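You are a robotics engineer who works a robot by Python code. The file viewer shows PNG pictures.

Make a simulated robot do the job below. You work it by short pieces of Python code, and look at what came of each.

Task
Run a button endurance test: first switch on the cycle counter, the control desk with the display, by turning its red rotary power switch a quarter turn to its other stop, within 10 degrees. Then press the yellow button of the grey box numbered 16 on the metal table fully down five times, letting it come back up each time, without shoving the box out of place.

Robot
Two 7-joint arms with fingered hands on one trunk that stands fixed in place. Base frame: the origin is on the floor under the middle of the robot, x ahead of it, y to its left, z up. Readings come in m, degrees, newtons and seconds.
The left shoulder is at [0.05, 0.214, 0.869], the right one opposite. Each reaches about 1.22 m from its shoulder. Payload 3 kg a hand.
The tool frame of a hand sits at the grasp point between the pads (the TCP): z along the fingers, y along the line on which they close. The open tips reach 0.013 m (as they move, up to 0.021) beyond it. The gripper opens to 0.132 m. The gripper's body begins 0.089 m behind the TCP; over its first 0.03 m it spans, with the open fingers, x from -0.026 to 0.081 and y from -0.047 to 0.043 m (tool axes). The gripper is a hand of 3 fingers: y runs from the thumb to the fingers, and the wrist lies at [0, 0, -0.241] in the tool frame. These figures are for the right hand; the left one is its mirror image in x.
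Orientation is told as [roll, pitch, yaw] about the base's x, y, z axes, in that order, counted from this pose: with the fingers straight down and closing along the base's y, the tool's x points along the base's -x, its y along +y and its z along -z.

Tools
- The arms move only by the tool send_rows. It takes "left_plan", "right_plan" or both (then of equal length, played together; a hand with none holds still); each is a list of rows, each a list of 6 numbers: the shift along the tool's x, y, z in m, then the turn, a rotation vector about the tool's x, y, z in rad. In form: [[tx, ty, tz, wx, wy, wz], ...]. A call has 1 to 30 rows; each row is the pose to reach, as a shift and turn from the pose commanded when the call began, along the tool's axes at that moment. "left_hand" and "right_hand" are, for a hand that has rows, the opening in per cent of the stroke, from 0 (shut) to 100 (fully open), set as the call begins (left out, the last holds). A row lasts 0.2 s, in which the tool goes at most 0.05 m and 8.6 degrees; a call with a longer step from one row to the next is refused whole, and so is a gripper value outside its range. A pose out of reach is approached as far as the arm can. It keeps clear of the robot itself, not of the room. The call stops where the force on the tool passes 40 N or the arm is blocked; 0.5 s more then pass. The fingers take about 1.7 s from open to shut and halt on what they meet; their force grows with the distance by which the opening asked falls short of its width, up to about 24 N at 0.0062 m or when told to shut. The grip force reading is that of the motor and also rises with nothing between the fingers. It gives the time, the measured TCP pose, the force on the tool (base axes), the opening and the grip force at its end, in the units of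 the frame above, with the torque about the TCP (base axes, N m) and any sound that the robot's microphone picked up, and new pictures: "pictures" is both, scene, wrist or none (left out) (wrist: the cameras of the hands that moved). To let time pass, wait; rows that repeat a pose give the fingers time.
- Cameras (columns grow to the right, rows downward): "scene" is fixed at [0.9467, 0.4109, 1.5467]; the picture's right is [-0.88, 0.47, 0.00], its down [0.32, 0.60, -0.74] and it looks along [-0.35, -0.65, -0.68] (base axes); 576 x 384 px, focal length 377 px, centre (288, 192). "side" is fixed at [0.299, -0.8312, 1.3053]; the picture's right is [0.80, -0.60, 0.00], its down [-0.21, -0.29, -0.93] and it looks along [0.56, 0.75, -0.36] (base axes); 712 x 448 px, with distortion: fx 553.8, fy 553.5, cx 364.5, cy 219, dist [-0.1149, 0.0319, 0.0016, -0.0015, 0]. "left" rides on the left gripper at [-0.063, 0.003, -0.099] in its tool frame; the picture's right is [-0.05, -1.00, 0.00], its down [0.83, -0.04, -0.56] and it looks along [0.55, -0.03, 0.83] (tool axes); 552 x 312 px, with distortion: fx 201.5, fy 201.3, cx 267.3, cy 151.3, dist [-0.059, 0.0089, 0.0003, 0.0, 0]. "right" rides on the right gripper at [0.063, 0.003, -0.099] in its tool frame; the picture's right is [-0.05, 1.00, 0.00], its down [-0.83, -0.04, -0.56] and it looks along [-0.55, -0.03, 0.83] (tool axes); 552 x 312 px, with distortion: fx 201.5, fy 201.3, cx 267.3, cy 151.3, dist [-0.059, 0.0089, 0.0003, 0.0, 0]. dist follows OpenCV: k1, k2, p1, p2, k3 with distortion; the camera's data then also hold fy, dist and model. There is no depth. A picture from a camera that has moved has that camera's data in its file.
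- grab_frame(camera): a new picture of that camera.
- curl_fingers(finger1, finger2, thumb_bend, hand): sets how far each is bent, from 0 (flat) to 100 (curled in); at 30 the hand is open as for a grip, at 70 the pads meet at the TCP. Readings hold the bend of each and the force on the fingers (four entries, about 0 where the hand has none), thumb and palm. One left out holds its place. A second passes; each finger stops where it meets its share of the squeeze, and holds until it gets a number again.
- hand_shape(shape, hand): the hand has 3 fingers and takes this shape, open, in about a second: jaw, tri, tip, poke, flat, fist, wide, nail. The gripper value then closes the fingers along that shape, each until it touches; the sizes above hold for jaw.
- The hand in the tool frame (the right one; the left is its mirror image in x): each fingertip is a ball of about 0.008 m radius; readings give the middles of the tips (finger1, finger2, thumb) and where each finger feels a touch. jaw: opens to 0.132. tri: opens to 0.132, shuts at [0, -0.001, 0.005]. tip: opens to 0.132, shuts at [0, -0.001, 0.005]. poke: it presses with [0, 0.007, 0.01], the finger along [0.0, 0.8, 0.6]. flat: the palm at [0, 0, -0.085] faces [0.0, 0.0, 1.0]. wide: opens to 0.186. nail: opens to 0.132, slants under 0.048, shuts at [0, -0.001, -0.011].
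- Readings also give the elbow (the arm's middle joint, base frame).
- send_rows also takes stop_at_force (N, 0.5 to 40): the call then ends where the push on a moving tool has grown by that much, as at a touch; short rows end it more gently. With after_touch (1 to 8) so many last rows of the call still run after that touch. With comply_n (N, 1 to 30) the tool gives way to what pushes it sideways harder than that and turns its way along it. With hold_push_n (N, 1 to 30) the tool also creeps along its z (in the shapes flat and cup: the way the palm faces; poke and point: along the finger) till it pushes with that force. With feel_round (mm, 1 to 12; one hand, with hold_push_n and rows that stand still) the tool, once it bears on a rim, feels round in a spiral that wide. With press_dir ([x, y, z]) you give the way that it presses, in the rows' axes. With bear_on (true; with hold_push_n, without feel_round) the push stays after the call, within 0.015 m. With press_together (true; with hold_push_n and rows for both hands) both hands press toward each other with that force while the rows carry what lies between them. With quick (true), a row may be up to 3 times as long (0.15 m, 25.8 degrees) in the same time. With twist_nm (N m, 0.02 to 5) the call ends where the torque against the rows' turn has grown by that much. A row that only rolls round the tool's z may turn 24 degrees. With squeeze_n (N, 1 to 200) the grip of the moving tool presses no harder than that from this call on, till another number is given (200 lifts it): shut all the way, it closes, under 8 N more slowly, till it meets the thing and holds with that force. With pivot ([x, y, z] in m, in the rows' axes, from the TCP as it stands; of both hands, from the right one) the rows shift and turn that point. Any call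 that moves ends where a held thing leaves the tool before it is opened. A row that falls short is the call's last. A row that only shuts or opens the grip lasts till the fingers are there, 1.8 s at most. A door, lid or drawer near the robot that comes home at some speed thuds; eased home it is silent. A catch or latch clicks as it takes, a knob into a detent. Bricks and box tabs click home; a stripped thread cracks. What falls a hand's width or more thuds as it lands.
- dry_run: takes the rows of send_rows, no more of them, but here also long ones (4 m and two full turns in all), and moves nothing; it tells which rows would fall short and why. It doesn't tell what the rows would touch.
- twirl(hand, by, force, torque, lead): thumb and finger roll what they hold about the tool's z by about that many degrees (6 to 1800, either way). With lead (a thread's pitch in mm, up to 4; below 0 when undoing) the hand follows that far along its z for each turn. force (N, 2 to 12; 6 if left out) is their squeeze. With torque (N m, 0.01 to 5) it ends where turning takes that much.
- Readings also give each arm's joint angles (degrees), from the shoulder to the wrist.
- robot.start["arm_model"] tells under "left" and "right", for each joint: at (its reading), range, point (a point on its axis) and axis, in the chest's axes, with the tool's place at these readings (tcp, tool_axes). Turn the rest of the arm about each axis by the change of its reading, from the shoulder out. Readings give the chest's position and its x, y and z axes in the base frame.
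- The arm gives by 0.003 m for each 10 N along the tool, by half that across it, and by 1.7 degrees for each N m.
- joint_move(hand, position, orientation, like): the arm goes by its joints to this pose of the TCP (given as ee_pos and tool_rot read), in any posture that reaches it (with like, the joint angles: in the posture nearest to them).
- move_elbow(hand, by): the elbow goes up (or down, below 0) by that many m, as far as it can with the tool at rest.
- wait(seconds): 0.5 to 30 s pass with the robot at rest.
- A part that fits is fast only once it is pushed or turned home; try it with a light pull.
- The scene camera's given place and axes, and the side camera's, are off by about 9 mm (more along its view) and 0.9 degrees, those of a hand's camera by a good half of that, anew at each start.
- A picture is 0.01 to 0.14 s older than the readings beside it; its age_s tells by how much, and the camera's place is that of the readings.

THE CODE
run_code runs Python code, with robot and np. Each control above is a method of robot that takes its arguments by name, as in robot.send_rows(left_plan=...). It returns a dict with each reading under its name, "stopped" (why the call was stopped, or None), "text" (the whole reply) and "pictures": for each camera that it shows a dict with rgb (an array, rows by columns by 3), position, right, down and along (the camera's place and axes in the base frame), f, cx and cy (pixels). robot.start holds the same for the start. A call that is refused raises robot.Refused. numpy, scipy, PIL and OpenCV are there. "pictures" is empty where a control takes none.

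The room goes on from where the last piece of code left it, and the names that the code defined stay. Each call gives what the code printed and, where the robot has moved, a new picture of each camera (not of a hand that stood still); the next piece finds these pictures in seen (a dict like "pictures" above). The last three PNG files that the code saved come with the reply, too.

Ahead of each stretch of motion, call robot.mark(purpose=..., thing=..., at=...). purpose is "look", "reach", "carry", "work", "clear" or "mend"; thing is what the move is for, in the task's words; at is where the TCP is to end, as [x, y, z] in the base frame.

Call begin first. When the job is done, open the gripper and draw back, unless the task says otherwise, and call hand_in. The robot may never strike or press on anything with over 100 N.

Request:
begin()

```text
The code runs in /workdir/runs/start0.
clock: 0.0
left_ee_pos: [0.5277, 0.0791, 1.1358]
left_tool_rot: [0.0, 0.0, -14.1]
left_contact_force: [-0.3, -0.7, -0.2]
left_moment: [0.0, -0.02, 0.02]
left_gripper_width: 0.1321
left_finger_force: 0.0
left_shape: jaw
left_bend: [30.0, 30.0, 30.0]
left_finger forces: [0.0, 0.1, 0.0, 0.0, 0.1, 0.0]
left_fingertips: [[-0.0123, 0.0743, 0.0052], [0.0118, 0.074, 0.0062], [0.0003, -0.0745, 0.0041]]
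left_joint angles: [-7.1, 4.9, -5.7, 17.4, 11.1, 31.8, 86.9]
left_elbow: [0.283, 0.1225, 1.4614]
right_ee_pos: [0.4545, -0.2791, 1.1769]
right_tool_rot: [0.0, 0.1, -14.1]
right_contact_force: [0.2, 0.3, 0.3]
right_moment: [0.0, -0.01, 0.04]
right_gripper_width: 0.1318
right_finger_force: 0.0
right_shape: jaw
right_bend: [30.0, 30.0, 30.0]
right_finger forces: [0.0, 0.0, 0.1, 0.1, 0.1, 0.0]
right_fingertips: [[0.0122, 0.0741, 0.0041], [-0.0114, 0.0739, 0.0052], [0.0001, -0.0745, 0.0037]]
right_joint angles: [2.4, 0.8, 4.2, 19.8, -8.5, 32.9, -79.8]
right_elbow: [0.2052, -0.2628, 1.4904]
chest position: [0.0002, 0.0004, 0.9536]
chest axes: [[1.0, 0.0, 0.0], [0.0, 1.0, 0.0], [0.0, 0.0, 1.0]]
at 0 s; pictures: scene, right, left, side
```

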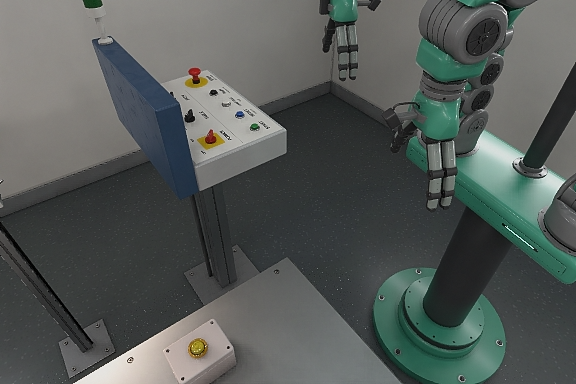

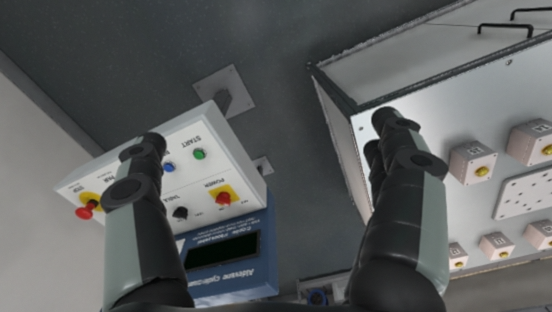

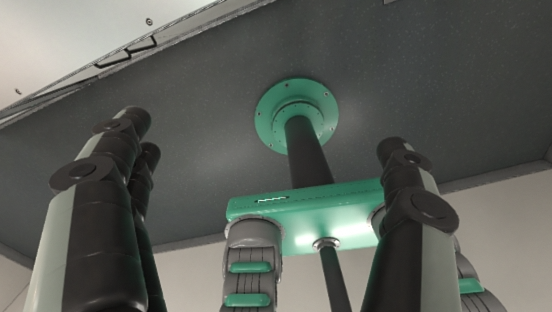

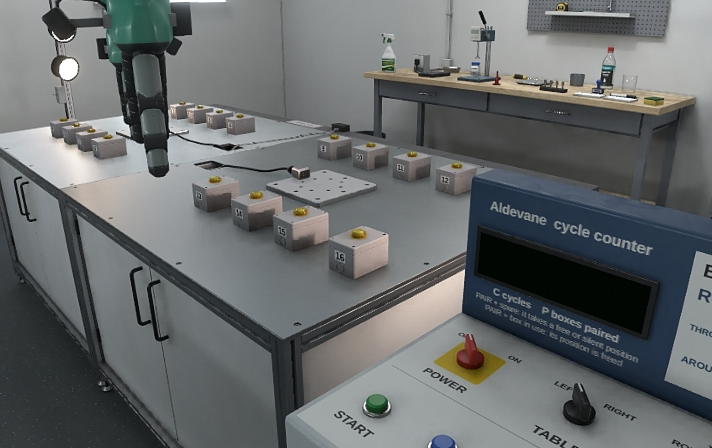

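```python
import numpy as np, cv2, json
from PIL import Image
S=robot.start
print(S.keys())
for k,p in S['pictures'].items():
    print(k,{a:(b if a!='rgb' else b.shape) for a,b in p.items()})
print(S['arm_model'])
def crop(p,x0,y0,x1,y1,s,name):
    im=p['rgb'][y0:y1,x0:x1]
    im=cv2.resize(im,None,fx=s,fy=s,interpolation=cv2.INTER_CUBIC)
    Image.fromarray(im).save(name)
P=S['pictures']
crop(P['scene'],150,50,300,200,7,'a.png')
crop(P['side'],400,300,640,448,5,'b.png')
crop(P['right'],130,120,290,260,7,'c.png')
```

```text
dict_keys(['stopped', 'text', 'clock', 'left_ee_pos', 'left_tool_rot', 'left_contact_force', 'left_moment', 'left_gripper_width', 'left_finger_force', 'left_shape', 'left_bend', 'left_finger forces', 'left_fingertips', 'left_joint angles', 'left_elbow', 'right_ee_pos', 'right_tool_rot', 'right_contact_force', 'right_moment', 'right_gripper_width', 'right_finger_force', 'right_shape', 'right_bend', 'right_finger forces', 'right_fingertips', 'right_joint angles', 'right_elbow', 'chest position', 'chest axes', 'pictures', 'arm_model'])
scene {'position': array([0.9467, 0.4109, 1.5467]), 'right': array([-0.8828,  0.4697,  0.    ]), 'down': array([ 0.3183,  0.5984, -0.7352]), 'along': array([-0.3453, -0.6491, -0.6778]), 'f': 377.1, 'cx': 288.0, 'cy': 192.0, 'age_s': 0.021, 'rgb': (384, 576, 3)}
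right {'position': array([ 0.3934, -0.2589,  1.2753]), 'right': array([ 0.2945,  0.9556, -0.    ]), 'down': array([ 0.7955, -0.2451,  0.5543]), 'along': array([ 0.5297, -0.1632, -0.8323]), 'f': 201.5, 'cx': 267.3, 'cy': 151.3, 'fy': 201.3, 'dist': array([-0.059 ,  0.0089,  0.0003,  0.    ,  0.    ]), 'model': 'radial', 'age_s': 0.02, 'rgb': (312, 552, 3)}
left {'position': array([0.5893, 0.0673, 1.2357]), 'right': array([-1.937e-01, -9.811e-01,  6.000e-04]), 'down': array([-0.8154,  0.1614,  0.5559]), 'along': array([-0.5455,  0.1072, -0.8312]), 'f': 201.5, 'cx': 267.3, 'cy': 151.3, 'fy': 201.3, 'dist': array([-0.059 ,  0.0089,  0.0003,  0.    ,  0.    ]), 'model': 'radial', 'age_s': 0.047, 'rgb': (312, 552, 3)}
side {'position': array([ 0.299 , -0.8312,  1.3053]), 'right': array([ 0.8035, -0.5954,  0.    ]), 'down': array([-0.213 , -0.2875, -0.9338]), 'along': array([ 0.5559,  0.7503, -0.3578]), 'f': 553.8, 'cx': 364.5, 'cy': 219.0, 'fy': 553.5, 'dist': array([-0.1149,  0.0319,  0.0016, -0.0015,  0.    ]), 'model': 'radial', 'age_s': 0.041, 'rgb': (448, 712, 3)}
{'left': {'at': [-7.05, 4.88, -5.69, 17.39, 11.05, 31.82, 86.87], 'range': [[-141.0, 141.0], [-24.0, 37.0], [-36.0, 36.0], [-17.0, 37.0], [-164.0, 164.0], [-39.0, 39.0], [-172.0, 172.0]], 'point': [[0.05, 0.2138, -0.085], [0.0691, 0.2114, 0.1502], [0.1061, 0.1992, 0.2964], [0.2837, 0.1263, 0.5082], [0.3577, 0.1118, 0.5154], [0.5275, 0.0788, 0.4236], [0.5274, 0.0788, 0.3636]], 'axis': [[0.0, 0.0, 1.0], [0.3682, 2.9773, 0.0], [-1.9205, 0.2375, 0.5052], [0.6791, 3.8673, 0.7635], [-0.9771, 0.1903, -0.0948], [0.5735, 2.9447, 0.0001], [0.0001, -0.0001, 1.0]], 'slides': [False, False, False, False, False, False, False], 'tcp': [0.5274, 0.0788, 0.1822], 'tool_axes': [[-0.9697, 0.2444, 0.0002], [0.2444, 0.9697, 0.0], [-0.0001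, 0.0001, -1.0]]}, 'right': {'at': [2.37, 0.75, 4.18, 19.76, -8.45, 32.86, -79.82], 'range': [[-141.0, 141.0], [-24.0, 37.0], [-36.0, 36.0], [-17.0, 37.0], [-164.0, 164.0], [-39.0, 39.0], [-172.0, 172.0]], 'point': [[0.05, -0.2137, -0.085], [0.053, -0.2139, 0.1515], [0.0587, -0.2196, 0.3027], [0.2055, -0.2612, 0.5386], [0.2802, -0.2664, 0.55], [0.4547, -0.2785, 0.465], [0.4547, -0.2785, 0.405]], 'axis': [[0.0, 0.0, -1.0], [0.1238, 2.9974, 0.0], [1.9967, -0.0825, -0.0789], [0.1863, 3.9532, 0.5811], [0.9864, -0.0684, 0.1494], [0.2077, 2.9928, -0.0003], [0.0001, -0.0001, -1.0]], 'slides': [False, False, False, False, False, False, False], 'tcp': [0.4547, -0.2786, 0.2236], 'tool_axes': [[-0.9696, 0.2445, -0.0002], [0.2445, 0.9696, -0.0001], [0.0001, -0.0001, -1.0]]}}
at 0 s; pictures: a.png, b.png, c.png
```

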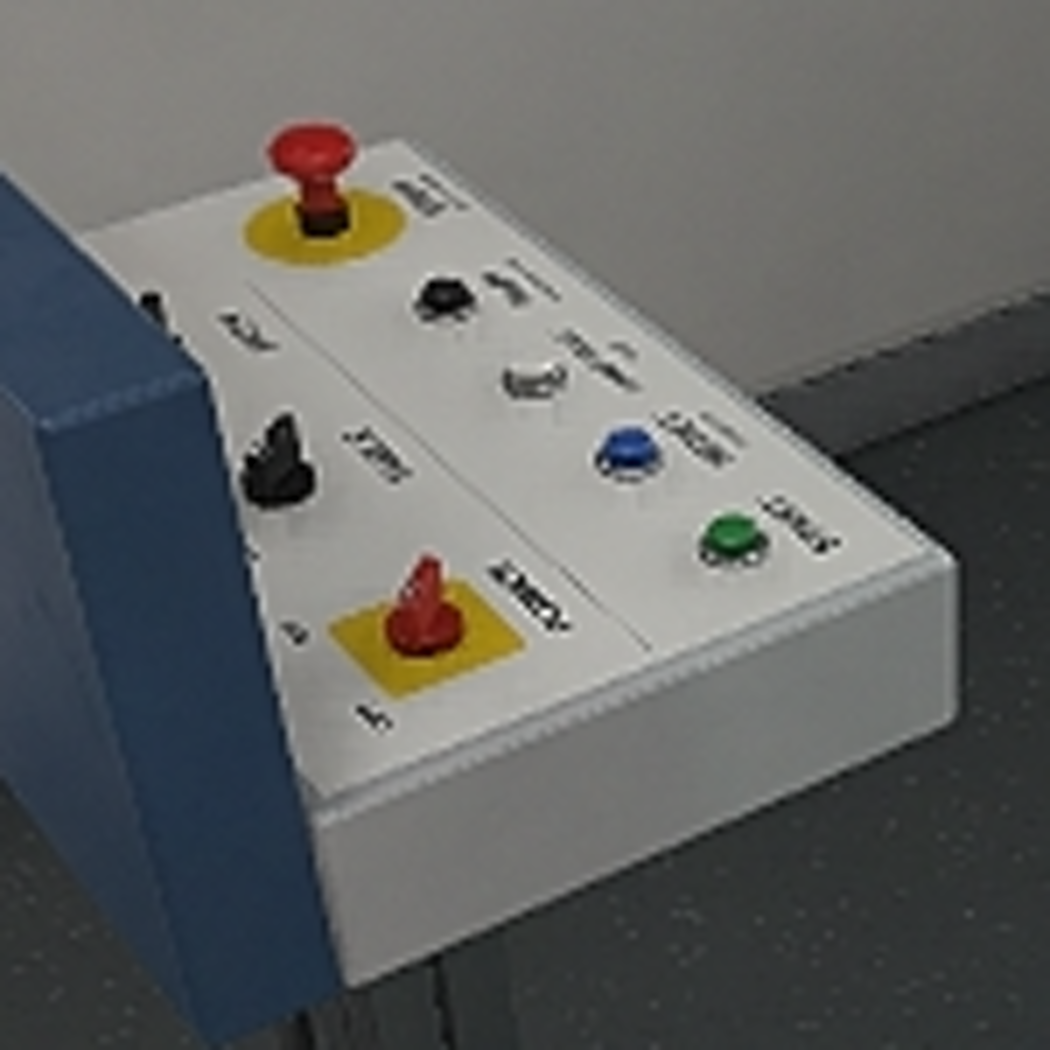

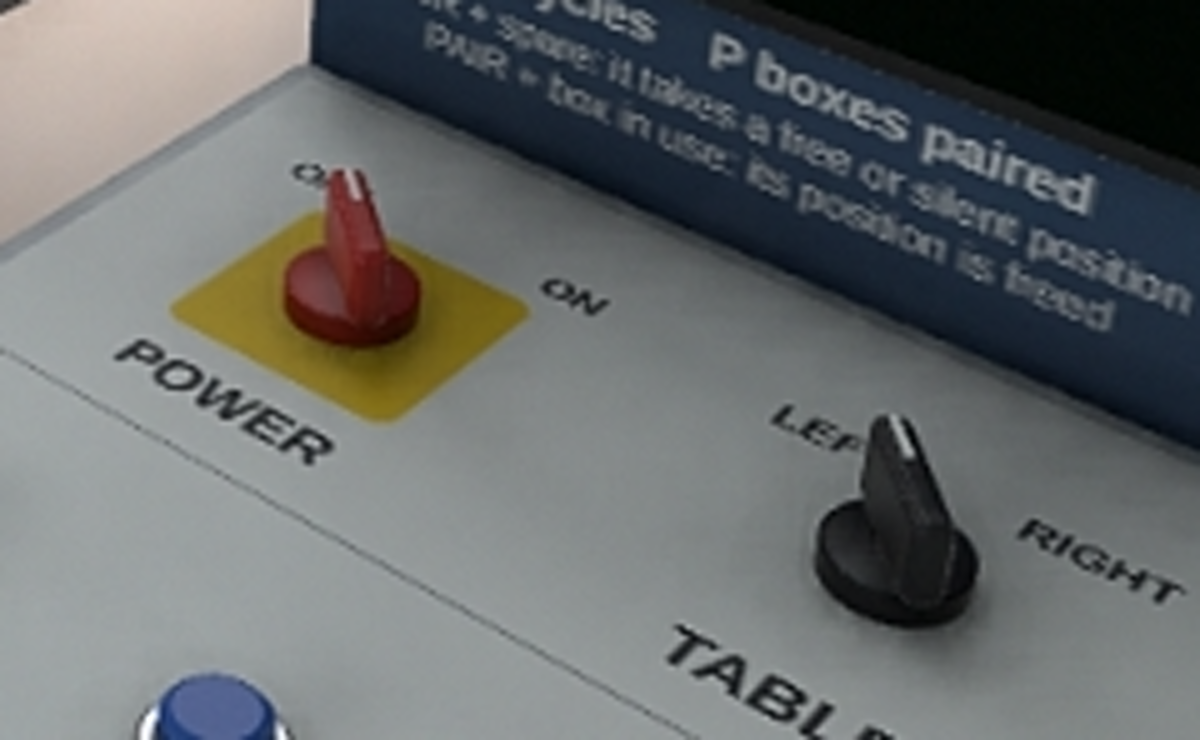

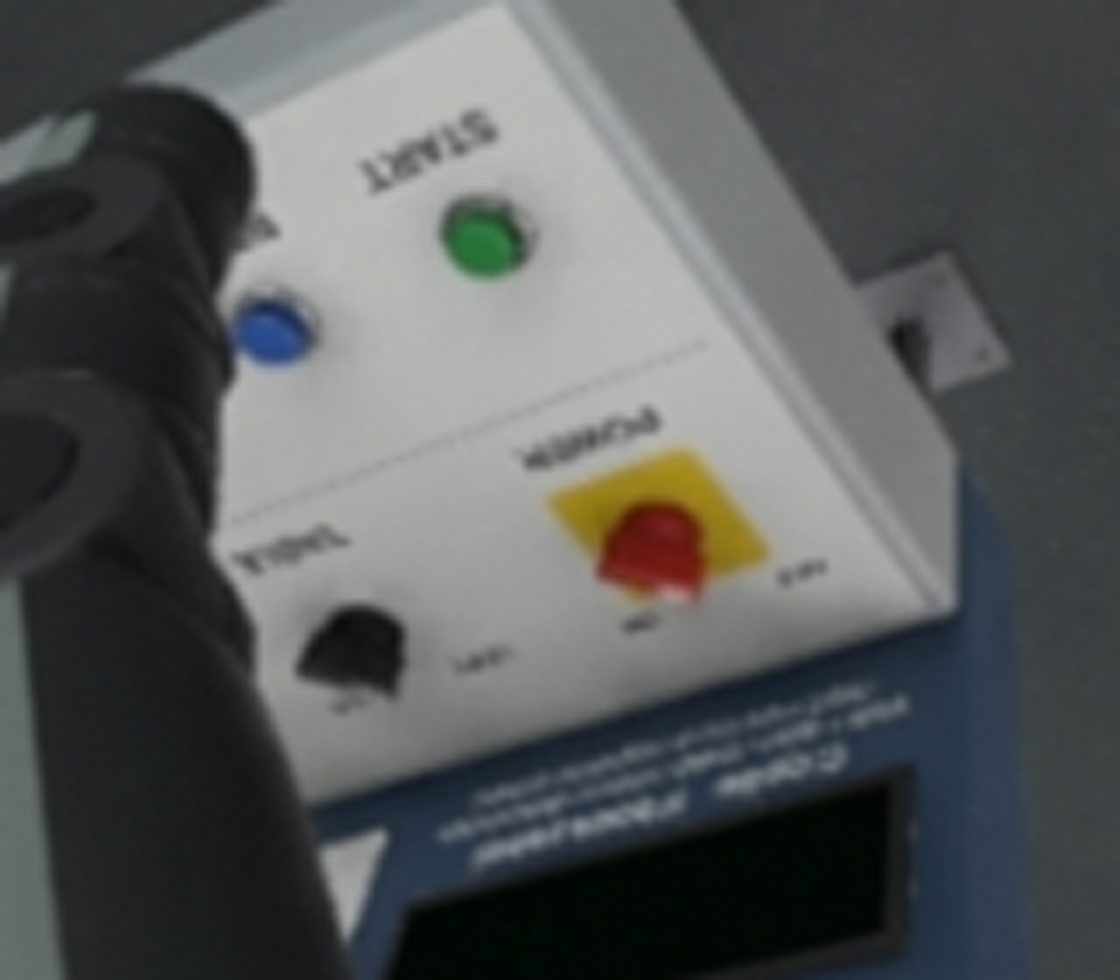

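```python
def KD(p):
    K=np.array([[p['f'],0,p['cx']],[0,p.get('fy',p['f']),p['cy']],[0,0,1.]])
    return K,np.array(p.get('dist',np.zeros(5)),float)
def Rc(p): return np.array([p['right'],p['down'],p['along']]).T
def ray(p,uv):
    K,D=KD(p)
    q=cv2.undistortPointsIter(np.array([[uv]],float),K,D,None,None,(3,100,1e-9))[0,0]
    d=Rc(p)@np.array([q[0],q[1],1]); return np.array(p['position']),d/np.linalg.norm(d)
def proj(p,X):
    K,D=KD(p); X=np.atleast_2d(X).astype(float)
    c=(X-p['position'])@Rc(p)
    return cv2.projectPoints(c,np.zeros(3),np.zeros(3),K,D)[0][:,0]
def tri(obs):
    A=np.zeros((3,3));b=np.zeros(3)
    rs=[ray(p,uv) for p,uv in obs]
    for o,d in rs:
        M=np.eye(3)-np.outer(d,d);A+=M;b+=M@o
    X=np.linalg.solve(A,b)
    return X,[round(float(np.linalg.norm(np.cross(X-o,d))),4) for o,d in rs]
def un(x0,y0,s): return lambda X,Y:(x0+(X+.5)/s-.5,y0+(Y+.5)/s-.5)
a=un(150,50,7);b=un(400,300,5);c=un(130,120,7)
pts={'P':(a(527,648),b(168,310),c(692,445)),'R':(a(463,578),b(385,427),c(547,497)),'OFF':(a(398,697),b(315,205),c(772,555)),'ON':(a(329,629),b(533,311),c(630,607)),
'blue':(a(629,445),b(216,703),c(272,334)),'green':(a(733,531),(376.5,401.5),c(483,245))}
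np.set_printoptions(precision=4,suppress=True)
for k,v in pts.items():
    print(k,*tri([(P['scene'],v[0]),(P['side'],v[1]),(P['right'],v[2])]), tri([(P['scene'],v[0]),(P['side'],v[1])])[0], tri([(P['right'],v[2]),(P['side'],v[1])])[0])
print('btn',tri([(P['scene'],(198,346)),(P['side'],(358.5,233))]))
crop(P['scene'],140,300,260,384,9,'a.png')
crop(P['side'],260,190,410,290,8,'b.png')
crop(P['right'],420,100,552,280,6,'c.png')
```

```text
P [ 0.6853 -0.4482  0.9211] [0.0079, 0.0023, 0.0062] [ 0.6865 -0.4501  0.9239] [ 0.6832 -0.4453  0.9186]
R [ 0.6927 -0.5082  0.9211] [0.0069, 0.0009, 0.0062] [ 0.6931 -0.5108  0.9241] [ 0.6924 -0.5056  0.9174]
OFF [ 0.7427 -0.4402  0.9222] [0.0075, 0.0027, 0.0058] [ 0.7443 -0.4408  0.925 ] [ 0.7395 -0.4379  0.921 ]
ON [ 0.7527 -0.5013  0.9212] [0.0061, 0.0024, 0.0044] [ 0.754  -0.5015  0.9234] [ 0.7499 -0.4994  0.9203]
blue [ 0.5955 -0.5552  0.9316] [0.0085, 0.0009, 0.008] [ 0.5964 -0.5583  0.9357] [ 0.5947 -0.5519  0.9272]
green [ 0.5826 -0.4726  0.9311] [0.0081, 0.0022, 0.0062] [ 0.5826 -0.4766  0.9339] [ 0.5817 -0.4691  0.927 ]
btn (array([0.9401, 0.0491, 0.8573]), [0.004, 0.004])
at 0 s; pictures: a.png, b.png, c.png
```

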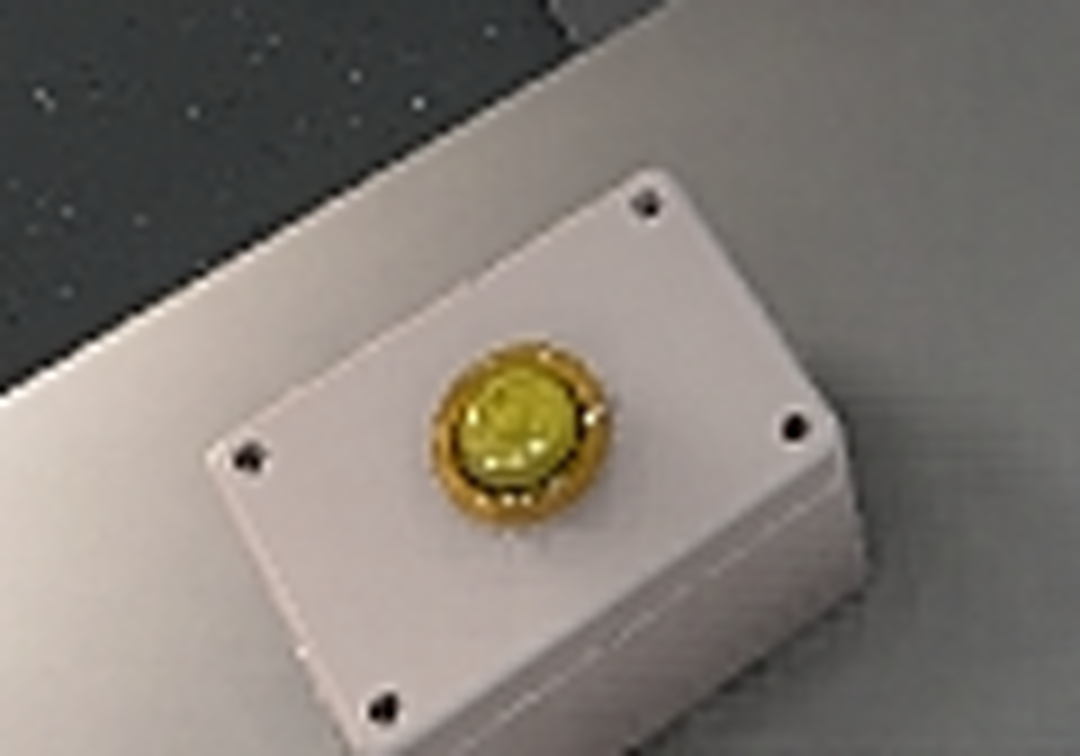

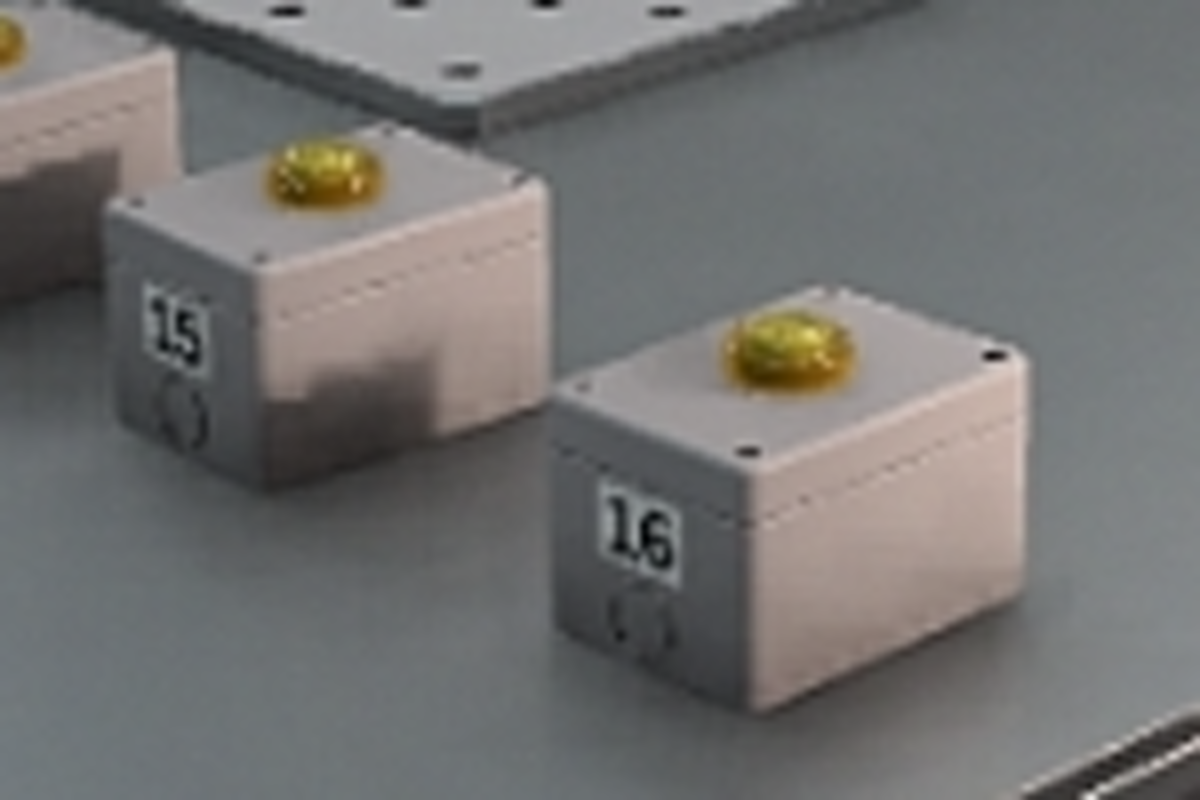

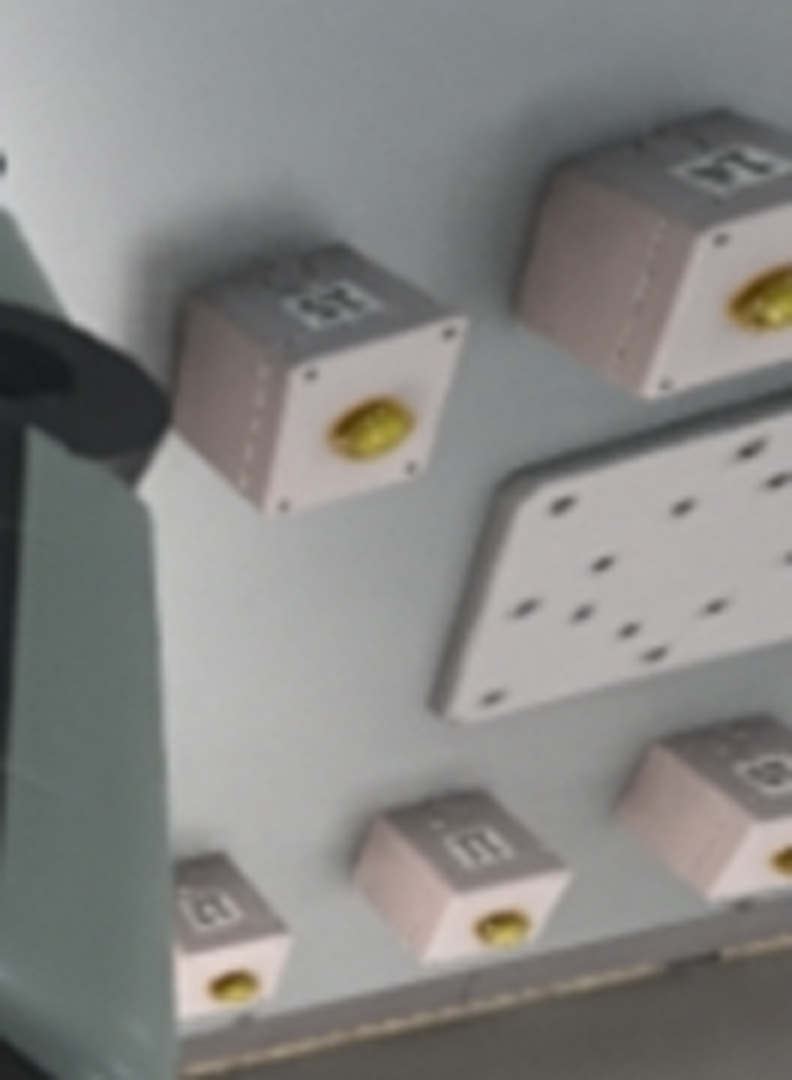

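```python
from scipy.spatial.transform import Rotation as Rot
R0=np.diag([-1.,1,-1])
def Rtool(rpy): return Rot.from_euler('xyz',rpy,degrees=True).as_matrix()@R0
def tips(r,h): return np.array(r[h+'_ee_pos'])+np.array(r[h+'_fingertips'])@Rtool(r[h+'_tool_rot']).T
def overlay(p,X,x0,y0,x1,y1,s,name,rad=None):
    im=cv2.resize(p['rgb'][y0:y1,x0:x1],None,fx=s,fy=s,interpolation=cv2.INTER_CUBIC).copy()
    X=np.atleast_2d(X)
    for x,uv in zip(X,proj(p,X)):
        q=(int((uv[0]-x0+.5)*s),int((uv[1]-y0+.5)*s))
        cv2.circle(im,q,2,(255,0,255),-1)
        if rad: cv2.circle(im,q,int(rad*p['f']/((x-p['position'])@p['along'])*s),(255,0,255),1)
    Image.fromarray(im).save(name)
T=np.vstack([tips(S,'left'),tips(S,'right')])
print(T); print(proj(P['scene'],T),proj(P['side'],T))
overlay(P['scene'],T,310,20,470,220,5,'a.png',0.008)
overlay(P['side'],T,100,90,200,190,9,'b.png',0.008)
crop(P['scene'],70,0,300,210,5,'c.png')
```

```text
[[ 0.5577  0.1482  1.1306]
 [ 0.5343  0.1537  1.1296]
 [ 0.5093  0.0069  1.1317]
 [ 0.4607 -0.2043  1.1728]
 [ 0.4836 -0.2102  1.1717]
 [ 0.4362 -0.3513  1.1732]]
[[429.3445 207.991 ]
 [442.9682 205.6933]
 [394.644  150.8064]
 [352.3829  78.0578]
 [342.0485  79.7044]
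 [325.7876  51.636 ]] [[148.0465 119.189 ]
 [133.6641 121.0225]
 [142.5877 136.1501]
 [146.8441 137.8855]
 [168.5961 136.8988]
 [166.4258 169.6808]]
at 0 s; pictures: a.png, b.png, c.png
```

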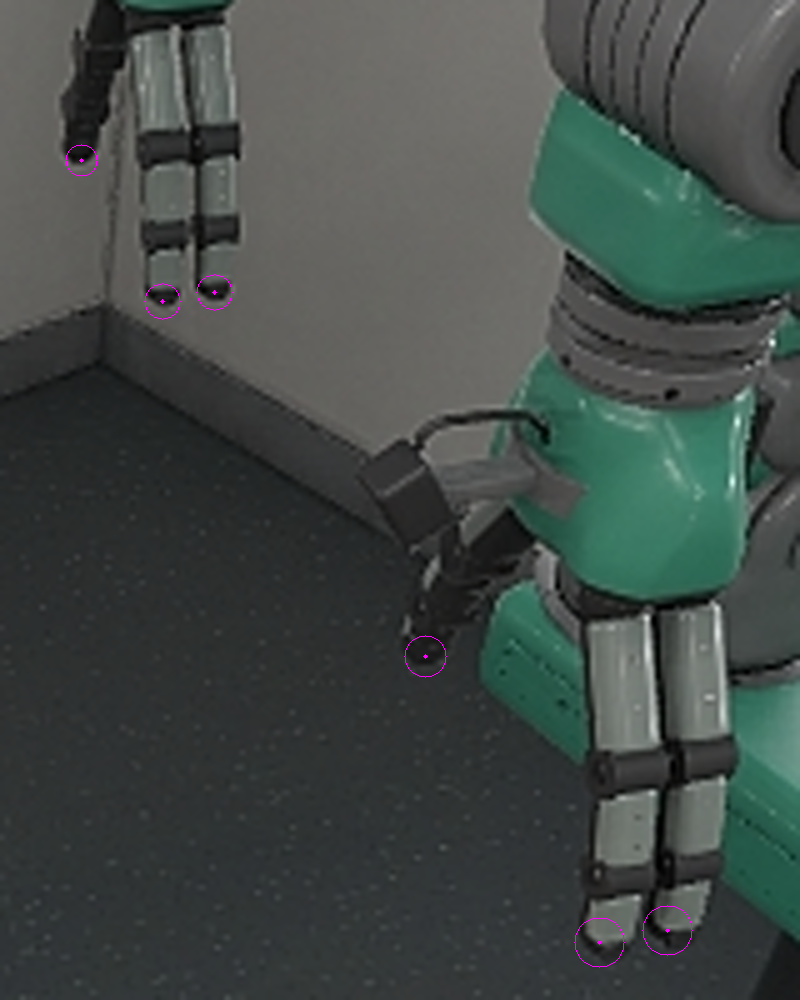

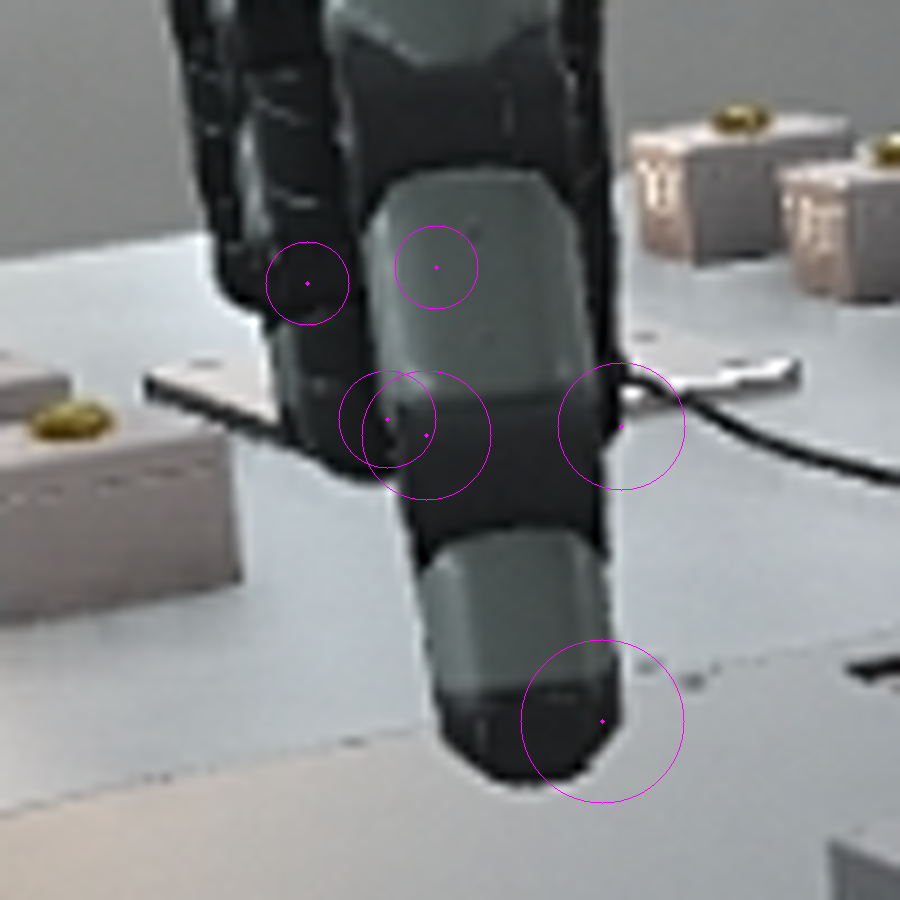

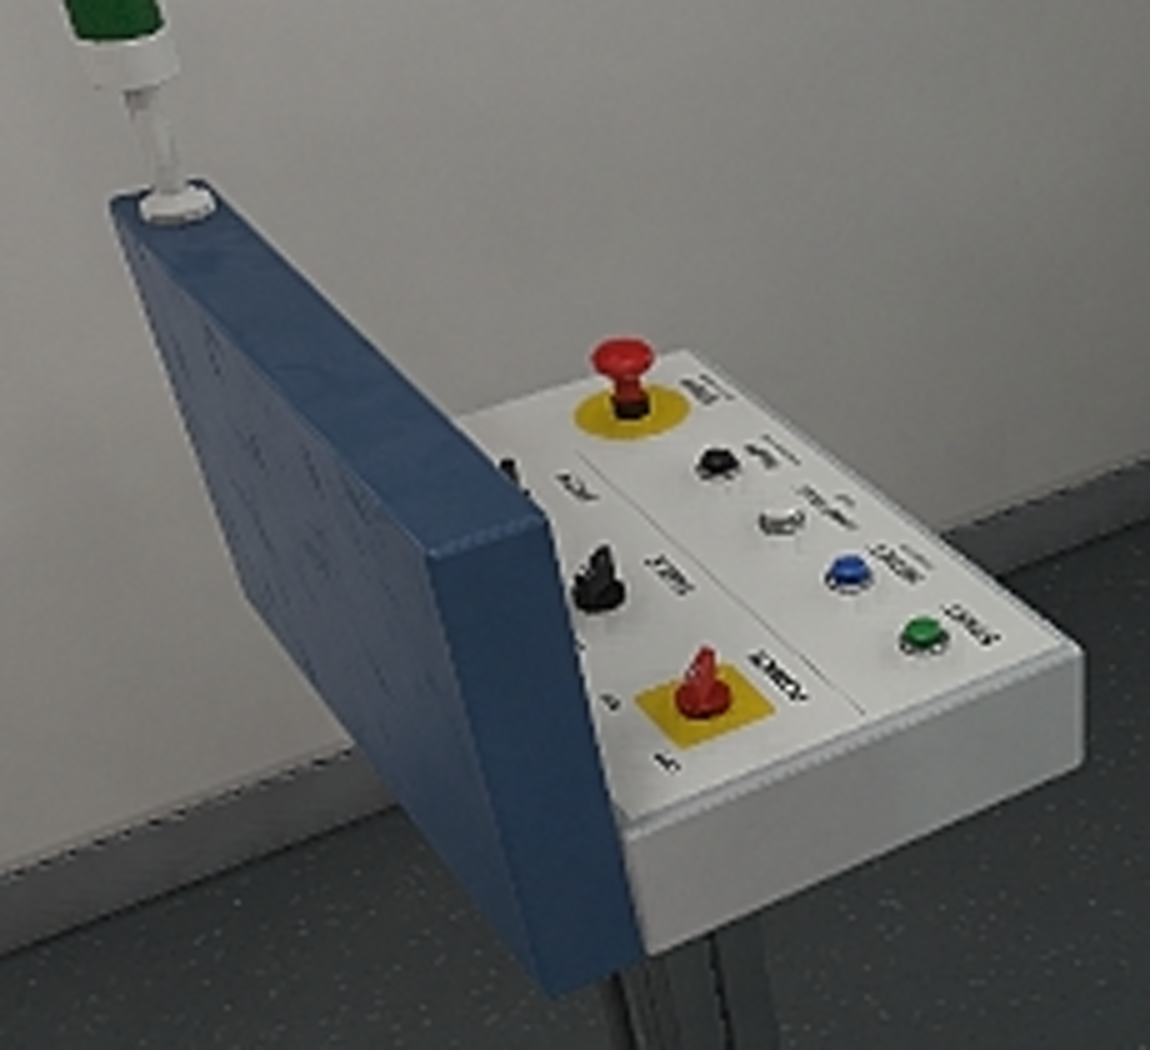

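```python
from scipy.optimize import least_squares
a2=un(310,20,5);b2=un(100,90,9);a3=un(140,300,9);b3=un(260,190,8);c3=un(420,100,6);a4=un(70,0,5)
OB=[] # (pointname, picture, camkey, uv, sigma)
def add(n,pic,key,uv,s=0.7): OB.append((n,pic,key,uv,s))
for k,v in pts.items():
    for cam,uv in zip(['scene','side','right'],v): add(k,P[cam],cam,uv)
KN={'lf1':T[0],'lf2':T[1],'lt':T[2],'rf1':T[3],'rf2':T[4],'rt':T[5]}
for n,uv in {'rt':(81,148),'rf2':(162,287),'rf1':(213,281),'lt':(426,642),'lf1':(607,930),'lf2':(673,921)}.items(): add(n,P['scene'],'scene',a2(*uv),1.0)
for n,uv in {'rt':(530,700),'lf2':(262,265),'lt':(350,432)}.items(): add(n,P['side'],'side',b2(*uv),1.2)
for n,u,v in [('s16a',(646,203),(748,452)),('s16b',(249,458),(993,355)),('s16c',(384,708),(830,293)),('s16d',(794,427),(582,386)),('b16',(518,418),(790,330))]:
    add(n,P['scene'],'scene',a3(*u),.5 if n!='b16' else 1.5);add(n,P['side'],'side',b3(*v),.5 if n!='b16' else 1.5)
for n,u,v in [('s15a',(310,374),(262,258)),('s15b',(283,506),(519,181)),('s15c',(412,468),(388,131)),('s15d',(449,332),(136,203)),('plate',(563,504),(461,70))]:
    add(n,P['right'],'right',c3(*u),.5);add(n,P['side'],'side',b3(*v),.5)
add('tabcorner',P['scene'],'scene',(287,257.5),1.5);add('tabcorner',P['side'],'side',(283,339),1.5)
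add('panelbase',P['side'],'side',b(308,65),1);add('panelbase',P['right'],'right',c(948,612),1)
add('paneltop',P['scene'],'scene',a4(543,513),1.5);add('paneltop',P['side'],'side',(472,177),1.5)
def adj(p,x):
    q=dict(p);R=Rc(p);q['position']=np.array(p['position'])+R@x[:3]
    R2=R@Rot.from_rotvec(x[3:]).as_matrix()
    q['right'],q['down'],q['along']=R2.T;return q
def bundle():
    cams=sorted({o[2] for o in OB});names=[n for n in dict.fromkeys(o[0] for o in OB) if n not in KN]
    X0=[tri([(o[1],o[3]) for o in OB if o[0]==n])[0] for n in names]
    def f(z,verbose=False):
        C={k:z[6*i:6*i+6] for i,k in enumerate(cams)};X=dict(zip(names,z[6*len(cams):].reshape(-1,3)));X.update(KN)
        r=[]
        for n,p,k,uv,s in OB:
            e=proj(adj(p,C[k]),X[n])[0]-uv;r+=list(e/s)
            if verbose and np.linalg.norm(e)>1.3*s: print('res',n,k,e)
        for k in cams:
            m=.55 if k in('left','right') else 1
            r+=list(C[k][:3]/(np.array([.005,.005,.008])*m))+list(C[k][3:]/(np.radians(.55)*m))
        return np.array(r)
    s=least_squares(f,np.r_[np.zeros(6*len(cams)),np.ravel(X0)],x_scale=.01);f(s.x,True)
    C={k:s.x[6*i:6*i+6] for i,k in enumerate(cams)};X=dict(zip(names,s.x[6*len(cams):].reshape(-1,3)))
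    sd=np.sqrt(np.diag(np.linalg.inv(s.jac.T@s.jac)))[6*len(cams):].reshape(-1,3)
    return C,X,dict(zip(names,sd))
C,X,SD=bundle()
for k in C: print(k,C[k][:3],np.degrees(C[k][3:]))
for k in X: print(k,X[k],SD[k])
cen=np.mean([X[k] for k in['P','R','ON','OFF']],0);print(cen)
Q={k:adj(P[k],C[k]) for k in C}
print(tri([(Q['scene'],a(430,560)),(Q['side'],b(372,250)),(Q['right'],c(600,572))]))
print(tri([(Q['scene'],a(408,602)),(Q['side'],b(345,172)),(Q['right'],c(697,598))]))
```

```text
res blue right [-0.0669  0.9817]
res lf2 side [-0.0481  1.607 ]
res lt side [-1.2027 -2.0683]
right [-0.0012  0.0032 -0.002 ] [-0.2516 -0.0608 -0.2765]
scene [-0.0017  0.0016  0.0057] [-0.1894  0.1926 -0.0241]
side [0.0036 0.0026 0.0017] [0.0416 0.2128 0.2225]
P [ 0.6881 -0.4497  0.9186] [0.0022 0.003  0.0026]
R [ 0.6958 -0.5105  0.9184] [0.0023 0.0033 0.0028]
OFF [ 0.7454 -0.4416  0.9201] [0.0024 0.0031 0.0028]
ON [ 0.755 -0.503  0.919] [0.0025 0.0033 0.0029]
blue [ 0.5985 -0.557   0.9294] [0.0021 0.0033 0.0026]
green [ 0.5852 -0.4742  0.9279] [0.0019 0.0029 0.0024]
s16a [0.9035 0.0105 0.8475] [0.0027 0.0023 0.0032]
s16b [0.9952 0.0251 0.8465] [0.003  0.0024 0.0036]
s16c [0.9854 0.0867 0.847 ] [0.003  0.0023 0.0036]
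s16d [0.8935 0.0723 0.8474] [0.0027 0.0022 0.0032]
b16 [0.944  0.0489 0.8584] [0.0035 0.0034 0.0044]
s15a [0.862  0.1851 0.8563] [0.0068 0.0106 0.0059]
s15b [0.9544 0.1966 0.8548] [0.008  0.0108 0.0062]
s15c [0.946  0.2562 0.8554] [0.0086 0.0127 0.0066]
s15d [0.8541 0.2438 0.8572] [0.0074 0.0125 0.0064]
plate [1.0737 0.4205 0.8041] [0.0126 0.0182 0.009 ]
tabcorner [ 0.6717 -0.1062  0.7765] [0.0033 0.0038 0.0039]
panelbase [ 0.7958 -0.3904  0.9179] [0.0038 0.0035 0.0037]
paneltop [ 0.8033 -0.3862  1.1067] [0.0037 0.0046 0.0027]
[ 0.7211 -0.4762  0.919 ]
(array([ 0.7119, -0.4891,  0.9458]), [0.0005, 0.0006, 0.0007])
(array([ 0.7311, -0.4622,  0.9468]), [0.0006, 0.0008, 0.0009])
at 0 s; pictures: none, as the robot has not moved
```

```python
from scipy.spatial.transform import Slerp
def pose(r,h): return np.array(r[h+'_ee_pos'],float),Rtool(r[h+'_tool_rot'])
def rel(p0,Ra,p,R): return [float(v) for v in np.r_[Ra.T@(np.array(p)-p0),Rot.from_matrix(Ra.T@R).as_rotvec()]]
def ease(n):
    t=np.arange(1,n+1)/n; return .5*(t+(1-np.cos(np.pi*t))/2) if n<4 else .3*t+.7*(1-np.cos(np.pi*t))/2
def bez(ctrl,s):
    c=[np.array(x,float) for x in ctrl]
    while len(c)>1: c=[(1-s)*u+s*v for u,v in zip(c[:-1],c[1:])]
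    return c[0]
def path(p0,Ra,ctrl,R1,n,rs=(0,1)):
    sl=Slerp([0,1],Rot.from_matrix([Ra,R1]))
    return [rel(p0,Ra,bez([p0]+list(ctrl),s),sl(np.clip((s-rs[0])/(rs[1]-rs[0]),0,1)).as_matrix()) for s in ease(n)]
def steps(rows):
    r=np.vstack([np.zeros(6),rows]);return np.linalg.norm(np.diff(r[:,:3],axis=0),axis=1).max(),np.degrees((Rot.from_rotvec(r[:-1,3:]).inv()*Rot.from_rotvec(r[1:,3:])).magnitude().max())
p0,Ra=pose(S,'right')
knob=np.array([.7213,-.476,.947])
pre=np.array([.7213,-.476,.995])
rows=path(p0,Ra,[[.66,-.44,1.13],pre],Rtool([0,0,53]),14)
print(steps(rows))
d=robot.dry_run(right_plan=rows+[rel(p0,Ra,[.7213,-.476,.943],Rtool([0,0,y])) for y in(53,30,8,-15,-37,-45)])
print(d['text'])
pl,Rl=pose(S,'left')
for rpy in ([0,0,-14],[0,-20,-14],[-25,0,-14],[0,0,-60]):
    print(rpy,robot.dry_run(left_plan=[rel(pl,Rl,[.944,.049,z],Rtool(rpy)) for z in(.92,.86)])['text'])
```

```text
(np.float64(0.03985610298254082), np.float64(6.663767811255891))
every row is in reach
right fingertips at the last pose, as now bent (base frame): [[0.766, -0.415, 0.939], [0.783, -0.432, 0.939], [0.669, -0.529, 0.94]]
[0, 0, -14] left hand would fall short: row 1, 2 (row 1: joint 6 at its end (1 is at the shoulder); short by 0.177 m and 0.0 degrees; no clear posture reaches the last pose from here; it does with the tool turned by [15.0, -26.0, 0.0] degrees about the base axes)
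left fingertips at the last pose, as now bent (base frame): [[0.973, 0.117, 0.855], [0.95, 0.123, 0.855], [0.925, -0.024, 0.856]]
[0, -20, -14] left hand would fall short: row 1, 2 (row 1: the arm can't take that pose from this posture; short by 0.033 m and 1.0 degrees; no clear posture reaches the last pose from here; it does with the tool turned by [7.0, -13.0, 4.0] degrees about the base axes)
left fingertips at the last pose, as now bent (base frame): [[0.974, 0.117, 0.859], [0.952, 0.122, 0.851], [0.927, -0.025, 0.856]]
[-25, 0, -14] left hand would fall short: row 1, 2 (row 1: joint 6 at its end (1 is at the shoulder); short by 0.183 m and 10.0 degrees; no clear posture reaches the last pose from here; it does with the tool turned by [-7.0, -26.0, 13.0] degrees about the base axes)
left fingertips at the last pose, as now bent (base frame): [[0.971, 0.108, 0.824], [0.948, 0.114, 0.824], [0.927, -0.019, 0.888]]
[0, 0, -60] left hand would fall short: row 1, 2 (row 1: joint 6 at its end (1 is at the shoulder); short by 0.177 m and 17.0 degrees; no clear posture reaches the last pose from here; it does with the tool turned by [15.0, -26.0, 0.0] degrees about the base axes)
left fingertips at the last pose, as now bent (base frame): [[1.014, 0.075, 0.855], [1.002, 0.096, 0.855], [0.879, 0.011, 0.856]]
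at 0 s; pictures: scene, side
```

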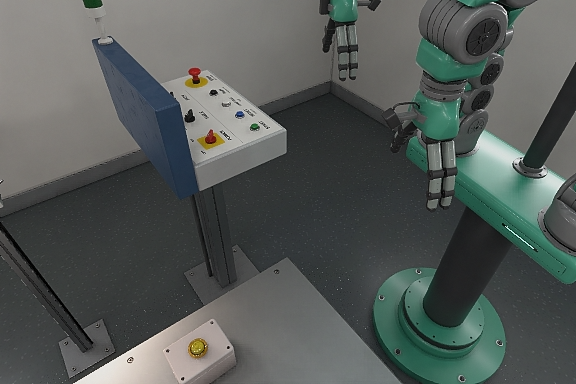

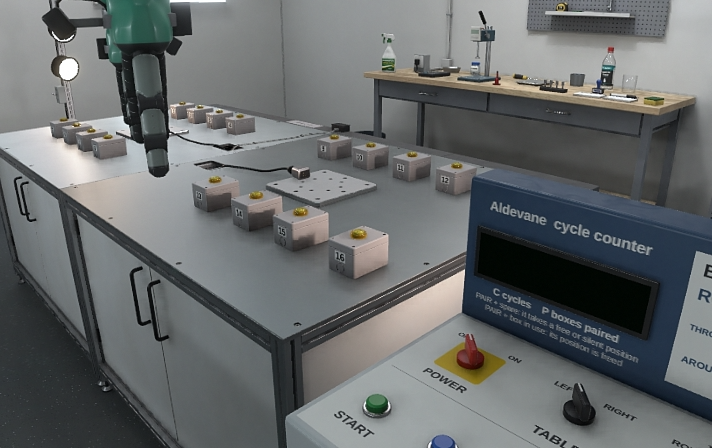

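```python
def Rlean(tilt,az,yaw):
    ax=np.array([np.sin(np.radians(az)),-np.cos(np.radians(az)),0])
    return Rot.from_rotvec(ax*np.radians(tilt)).as_matrix()@Rtool([0,0,yaw])
for h,(pp,RR),az in(('left',(pl,Rl),-10),('right',(p0,Ra),16)):
  for tilt in(35,45,53):
    for yaw in(az,az+45,az+70,az+90):
        R=Rlean(tilt,az,yaw)
        t=robot.dry_run(**{h+'_plan':[rel(pp,RR,[.944,.049,z],R) for z in(.92,.85)]})['text'].split('\n')[0]
        print(h,tilt,yaw,'finger',R@[0,.8,.6],t[:170])
```

```text
left 35 -10 finger [ 0.4778  0.7281 -0.4915] every row is in reach
left 35 35 finger [-0.0192  0.5778 -0.816 ] every row is in reach
left 35 60 finger [-0.22    0.3166 -0.9227] every row is in reach
left 35 80 finger [-0.3064  0.054  -0.9504] every row is in reach
left 45 -10 finger [ 0.5567  0.7142 -0.4243] every row is in reach
left 45 35 finger [ 0.1221  0.5529 -0.8243] every row is in reach
left 45 60 finger [-0.0582  0.2881 -0.9558] every row is in reach
left 45 80 finger [-0.1393  0.0246 -0.9899] every row is in reach
left 53 -10 finger [ 0.6108  0.7046 -0.3611] every row is in reach
left 53 35 finger [ 0.2349  0.533  -0.8129] every row is in reach
left 53 60 finger [ 0.0739  0.2648 -0.9615] every row is in reach
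left 53 80 finger [-0.0022  0.0004 -1.    ] every row is in reach
right 35 16 finger [ 0.1103  0.8639 -0.4915] every row is in reach
right 35 61 finger [-0.2705  0.5109 -0.816 ] every row is in reach
right 35 86 finger [-0.3366  0.1881 -0.9227] every row is in reach
right 35 106 finger [-0.2991 -0.0858 -0.9504] every row is in reach
right 45 16 finger [ 0.1873  0.886  -0.4243] every row is in reach
right 45 61 finger [-0.1326  0.5505 -0.8243] every row is in reach
right 45 86 finger [-0.1786  0.2334 -0.9558] every row is in reach
right 45 106 finger [-0.1359 -0.039  -0.9899] every row is in reach
right 53 16 finger [ 0.2401  0.9011 -0.3611] every row is in reach
right 53 61 finger [-0.0226  0.582  -0.8129] every row is in reach
right 53 86 finger [-0.0497  0.2704 -0.9615] every row is in reach
right 53 106 finger [-0.0022 -0.0006 -1.    ] every row is in reach
at 0 s; pictures: scene, side
```

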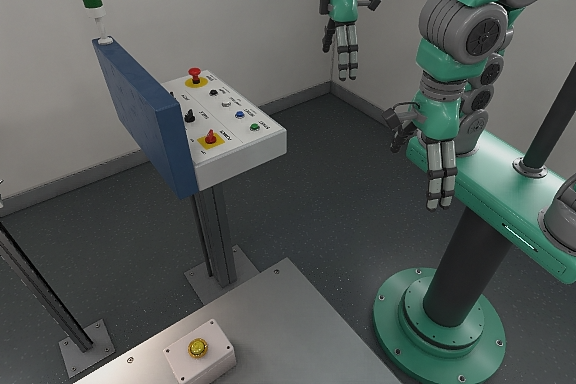

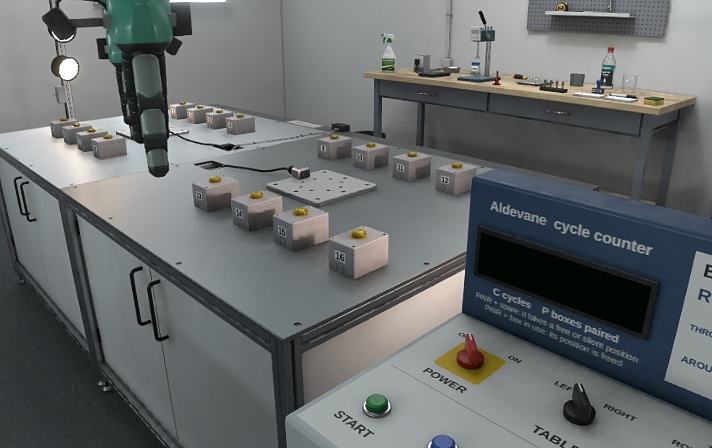

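```python
robot.mark(purpose="reach",thing="red rotary power switch",at=pre.tolist())
r=robot.send_rows(right_plan=rows,right_hand=35,pictures="both")
print(r['text'])
r1=r;G1={k:robot.grab_frame(k)['pictures'][k] for k in('right','side','scene')}
crop(G1['right'],190,90,350,250,6,'a.png')
crop(G1['side'],380,220,580,400,5,'b.png')
crop(G1['scene'],160,70,260,170,9,'c.png')
```

```text
clock: 3.3
left_ee_pos: [0.5277, 0.0794, 1.1358]
left_tool_rot: [0.0, 0.0, -14.1]
left_contact_force: [-0.4, -0.3, -0.7]
left_moment: [0.0, 0.01, 0.01]
left_gripper_width: 0.1321
left_finger_force: 0.1
left_shape: jaw
left_bend: [30.0, 30.0, 30.0]
left_finger forces: [0.0, 0.0, 0.1, 0.0, 0.1, 0.0]
left_fingertips: [[-0.0123, 0.0743, 0.0052], [0.0118, 0.074, 0.0062], [0.0003, -0.0745, 0.0041]]
left_joint angles: [-7.0, 4.9, -5.7, 17.4, 11.0, 31.8, 86.9]
left_elbow: [0.283, 0.1225, 1.4614]
right_ee_pos: [0.7209, -0.4753, 0.9949]
right_tool_rot: [0.1, 0.1, 53.1]
right_contact_force: [0.0, 0.7, -0.1]
right_moment: [-0.05, 0.01, 0.0]
right_gripper_width: 0.0478
right_finger_force: 0.0
right_shape: jaw
right_bend: [56.0, 56.0, 56.0]
right_finger forces: [0.1, 0.1, 0.1, 0.0, 0.0, 0.1]
right_fingertips: [[0.0123, 0.0311, 0.0052], [-0.012, 0.0308, 0.0051], [0.0006, -0.0315, 0.0032]]
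right_joint angles: [10.7, 19.1, 6.6, 4.6, -7.3, 34.6, -166.6]
right_elbow: [0.493, -0.3772, 1.2902]
right joints allow a turn about the tool's z of: [340.0, -20.0]
chest position: [0.0002, 0.0004, 0.9536]
chest axes: [[1.0, 0.0, 0.0], [0.0, 1.0, 0.0], [0.0, 0.0, 1.0]]
Traceback (most recent call last):
  File "code7", line 5, in <module>
    r1=r;G1={k:robot.grab_frame(k)['pictures'][k] for k in('right','side','scene')}
               ~~~~~~~~~~~~~~~~^^^
TypeError: Robot.__getattr__.<locals>.call() takes 0 positional arguments but 1 was given
at 3 s; pictures: scene, right, side
```

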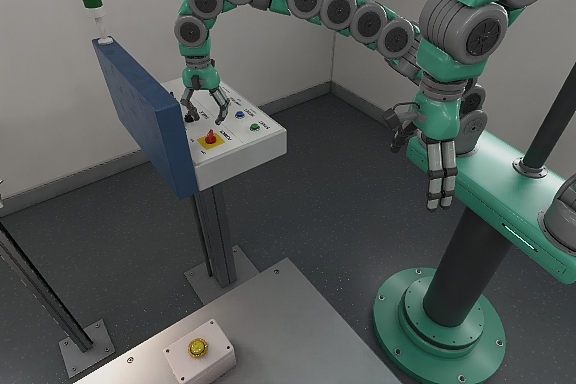

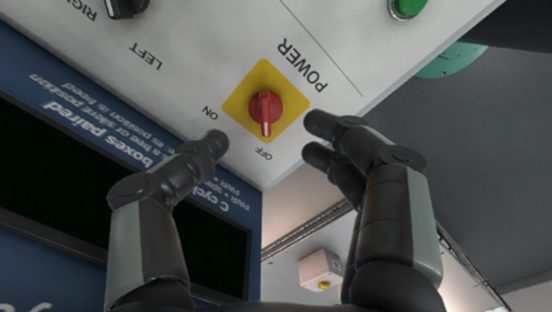

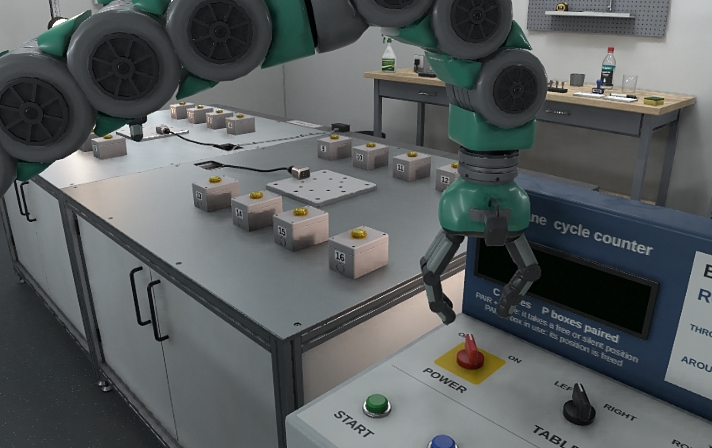

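```python
r1=r;G1=dict(r['pictures']);print(G1.keys())
T1=tips(r1,'right');print(T1)
KX=np.array([X[k] for k in['P','R','ON','OFF']]+[[0.7119,-0.4891,0.9458],[0.7311,-0.4622,0.9468]])
overlay(adj(G1['right'],C['right']),np.vstack([KX,T1]),190,40,350,190,7,'a.png')
overlay(adj(G1['side'],C['side']),np.vstack([KX,T1]),410,280,550,400,8,'b.png')
overlay(adj(G1['scene'],C['scene']),np.vstack([KX,T1]),175,90,245,160,14,'c.png')
```

```text
dict_keys(['scene', 'right'])
[[ 0.6886 -0.4665  0.9898]
 [ 0.7035 -0.4472  0.9898]
 [ 0.7457 -0.4947  0.9916]]
Traceback (most recent call last):
  File "code8", line 6, in <module>
    overlay(adj(G1['side'],C['side']),np.vstack([KX,T1]),410,280,550,400,8,'b.png')
                ~~^^^^^^^^
KeyError: 'side'
at 3 s; pictures: a.png
```

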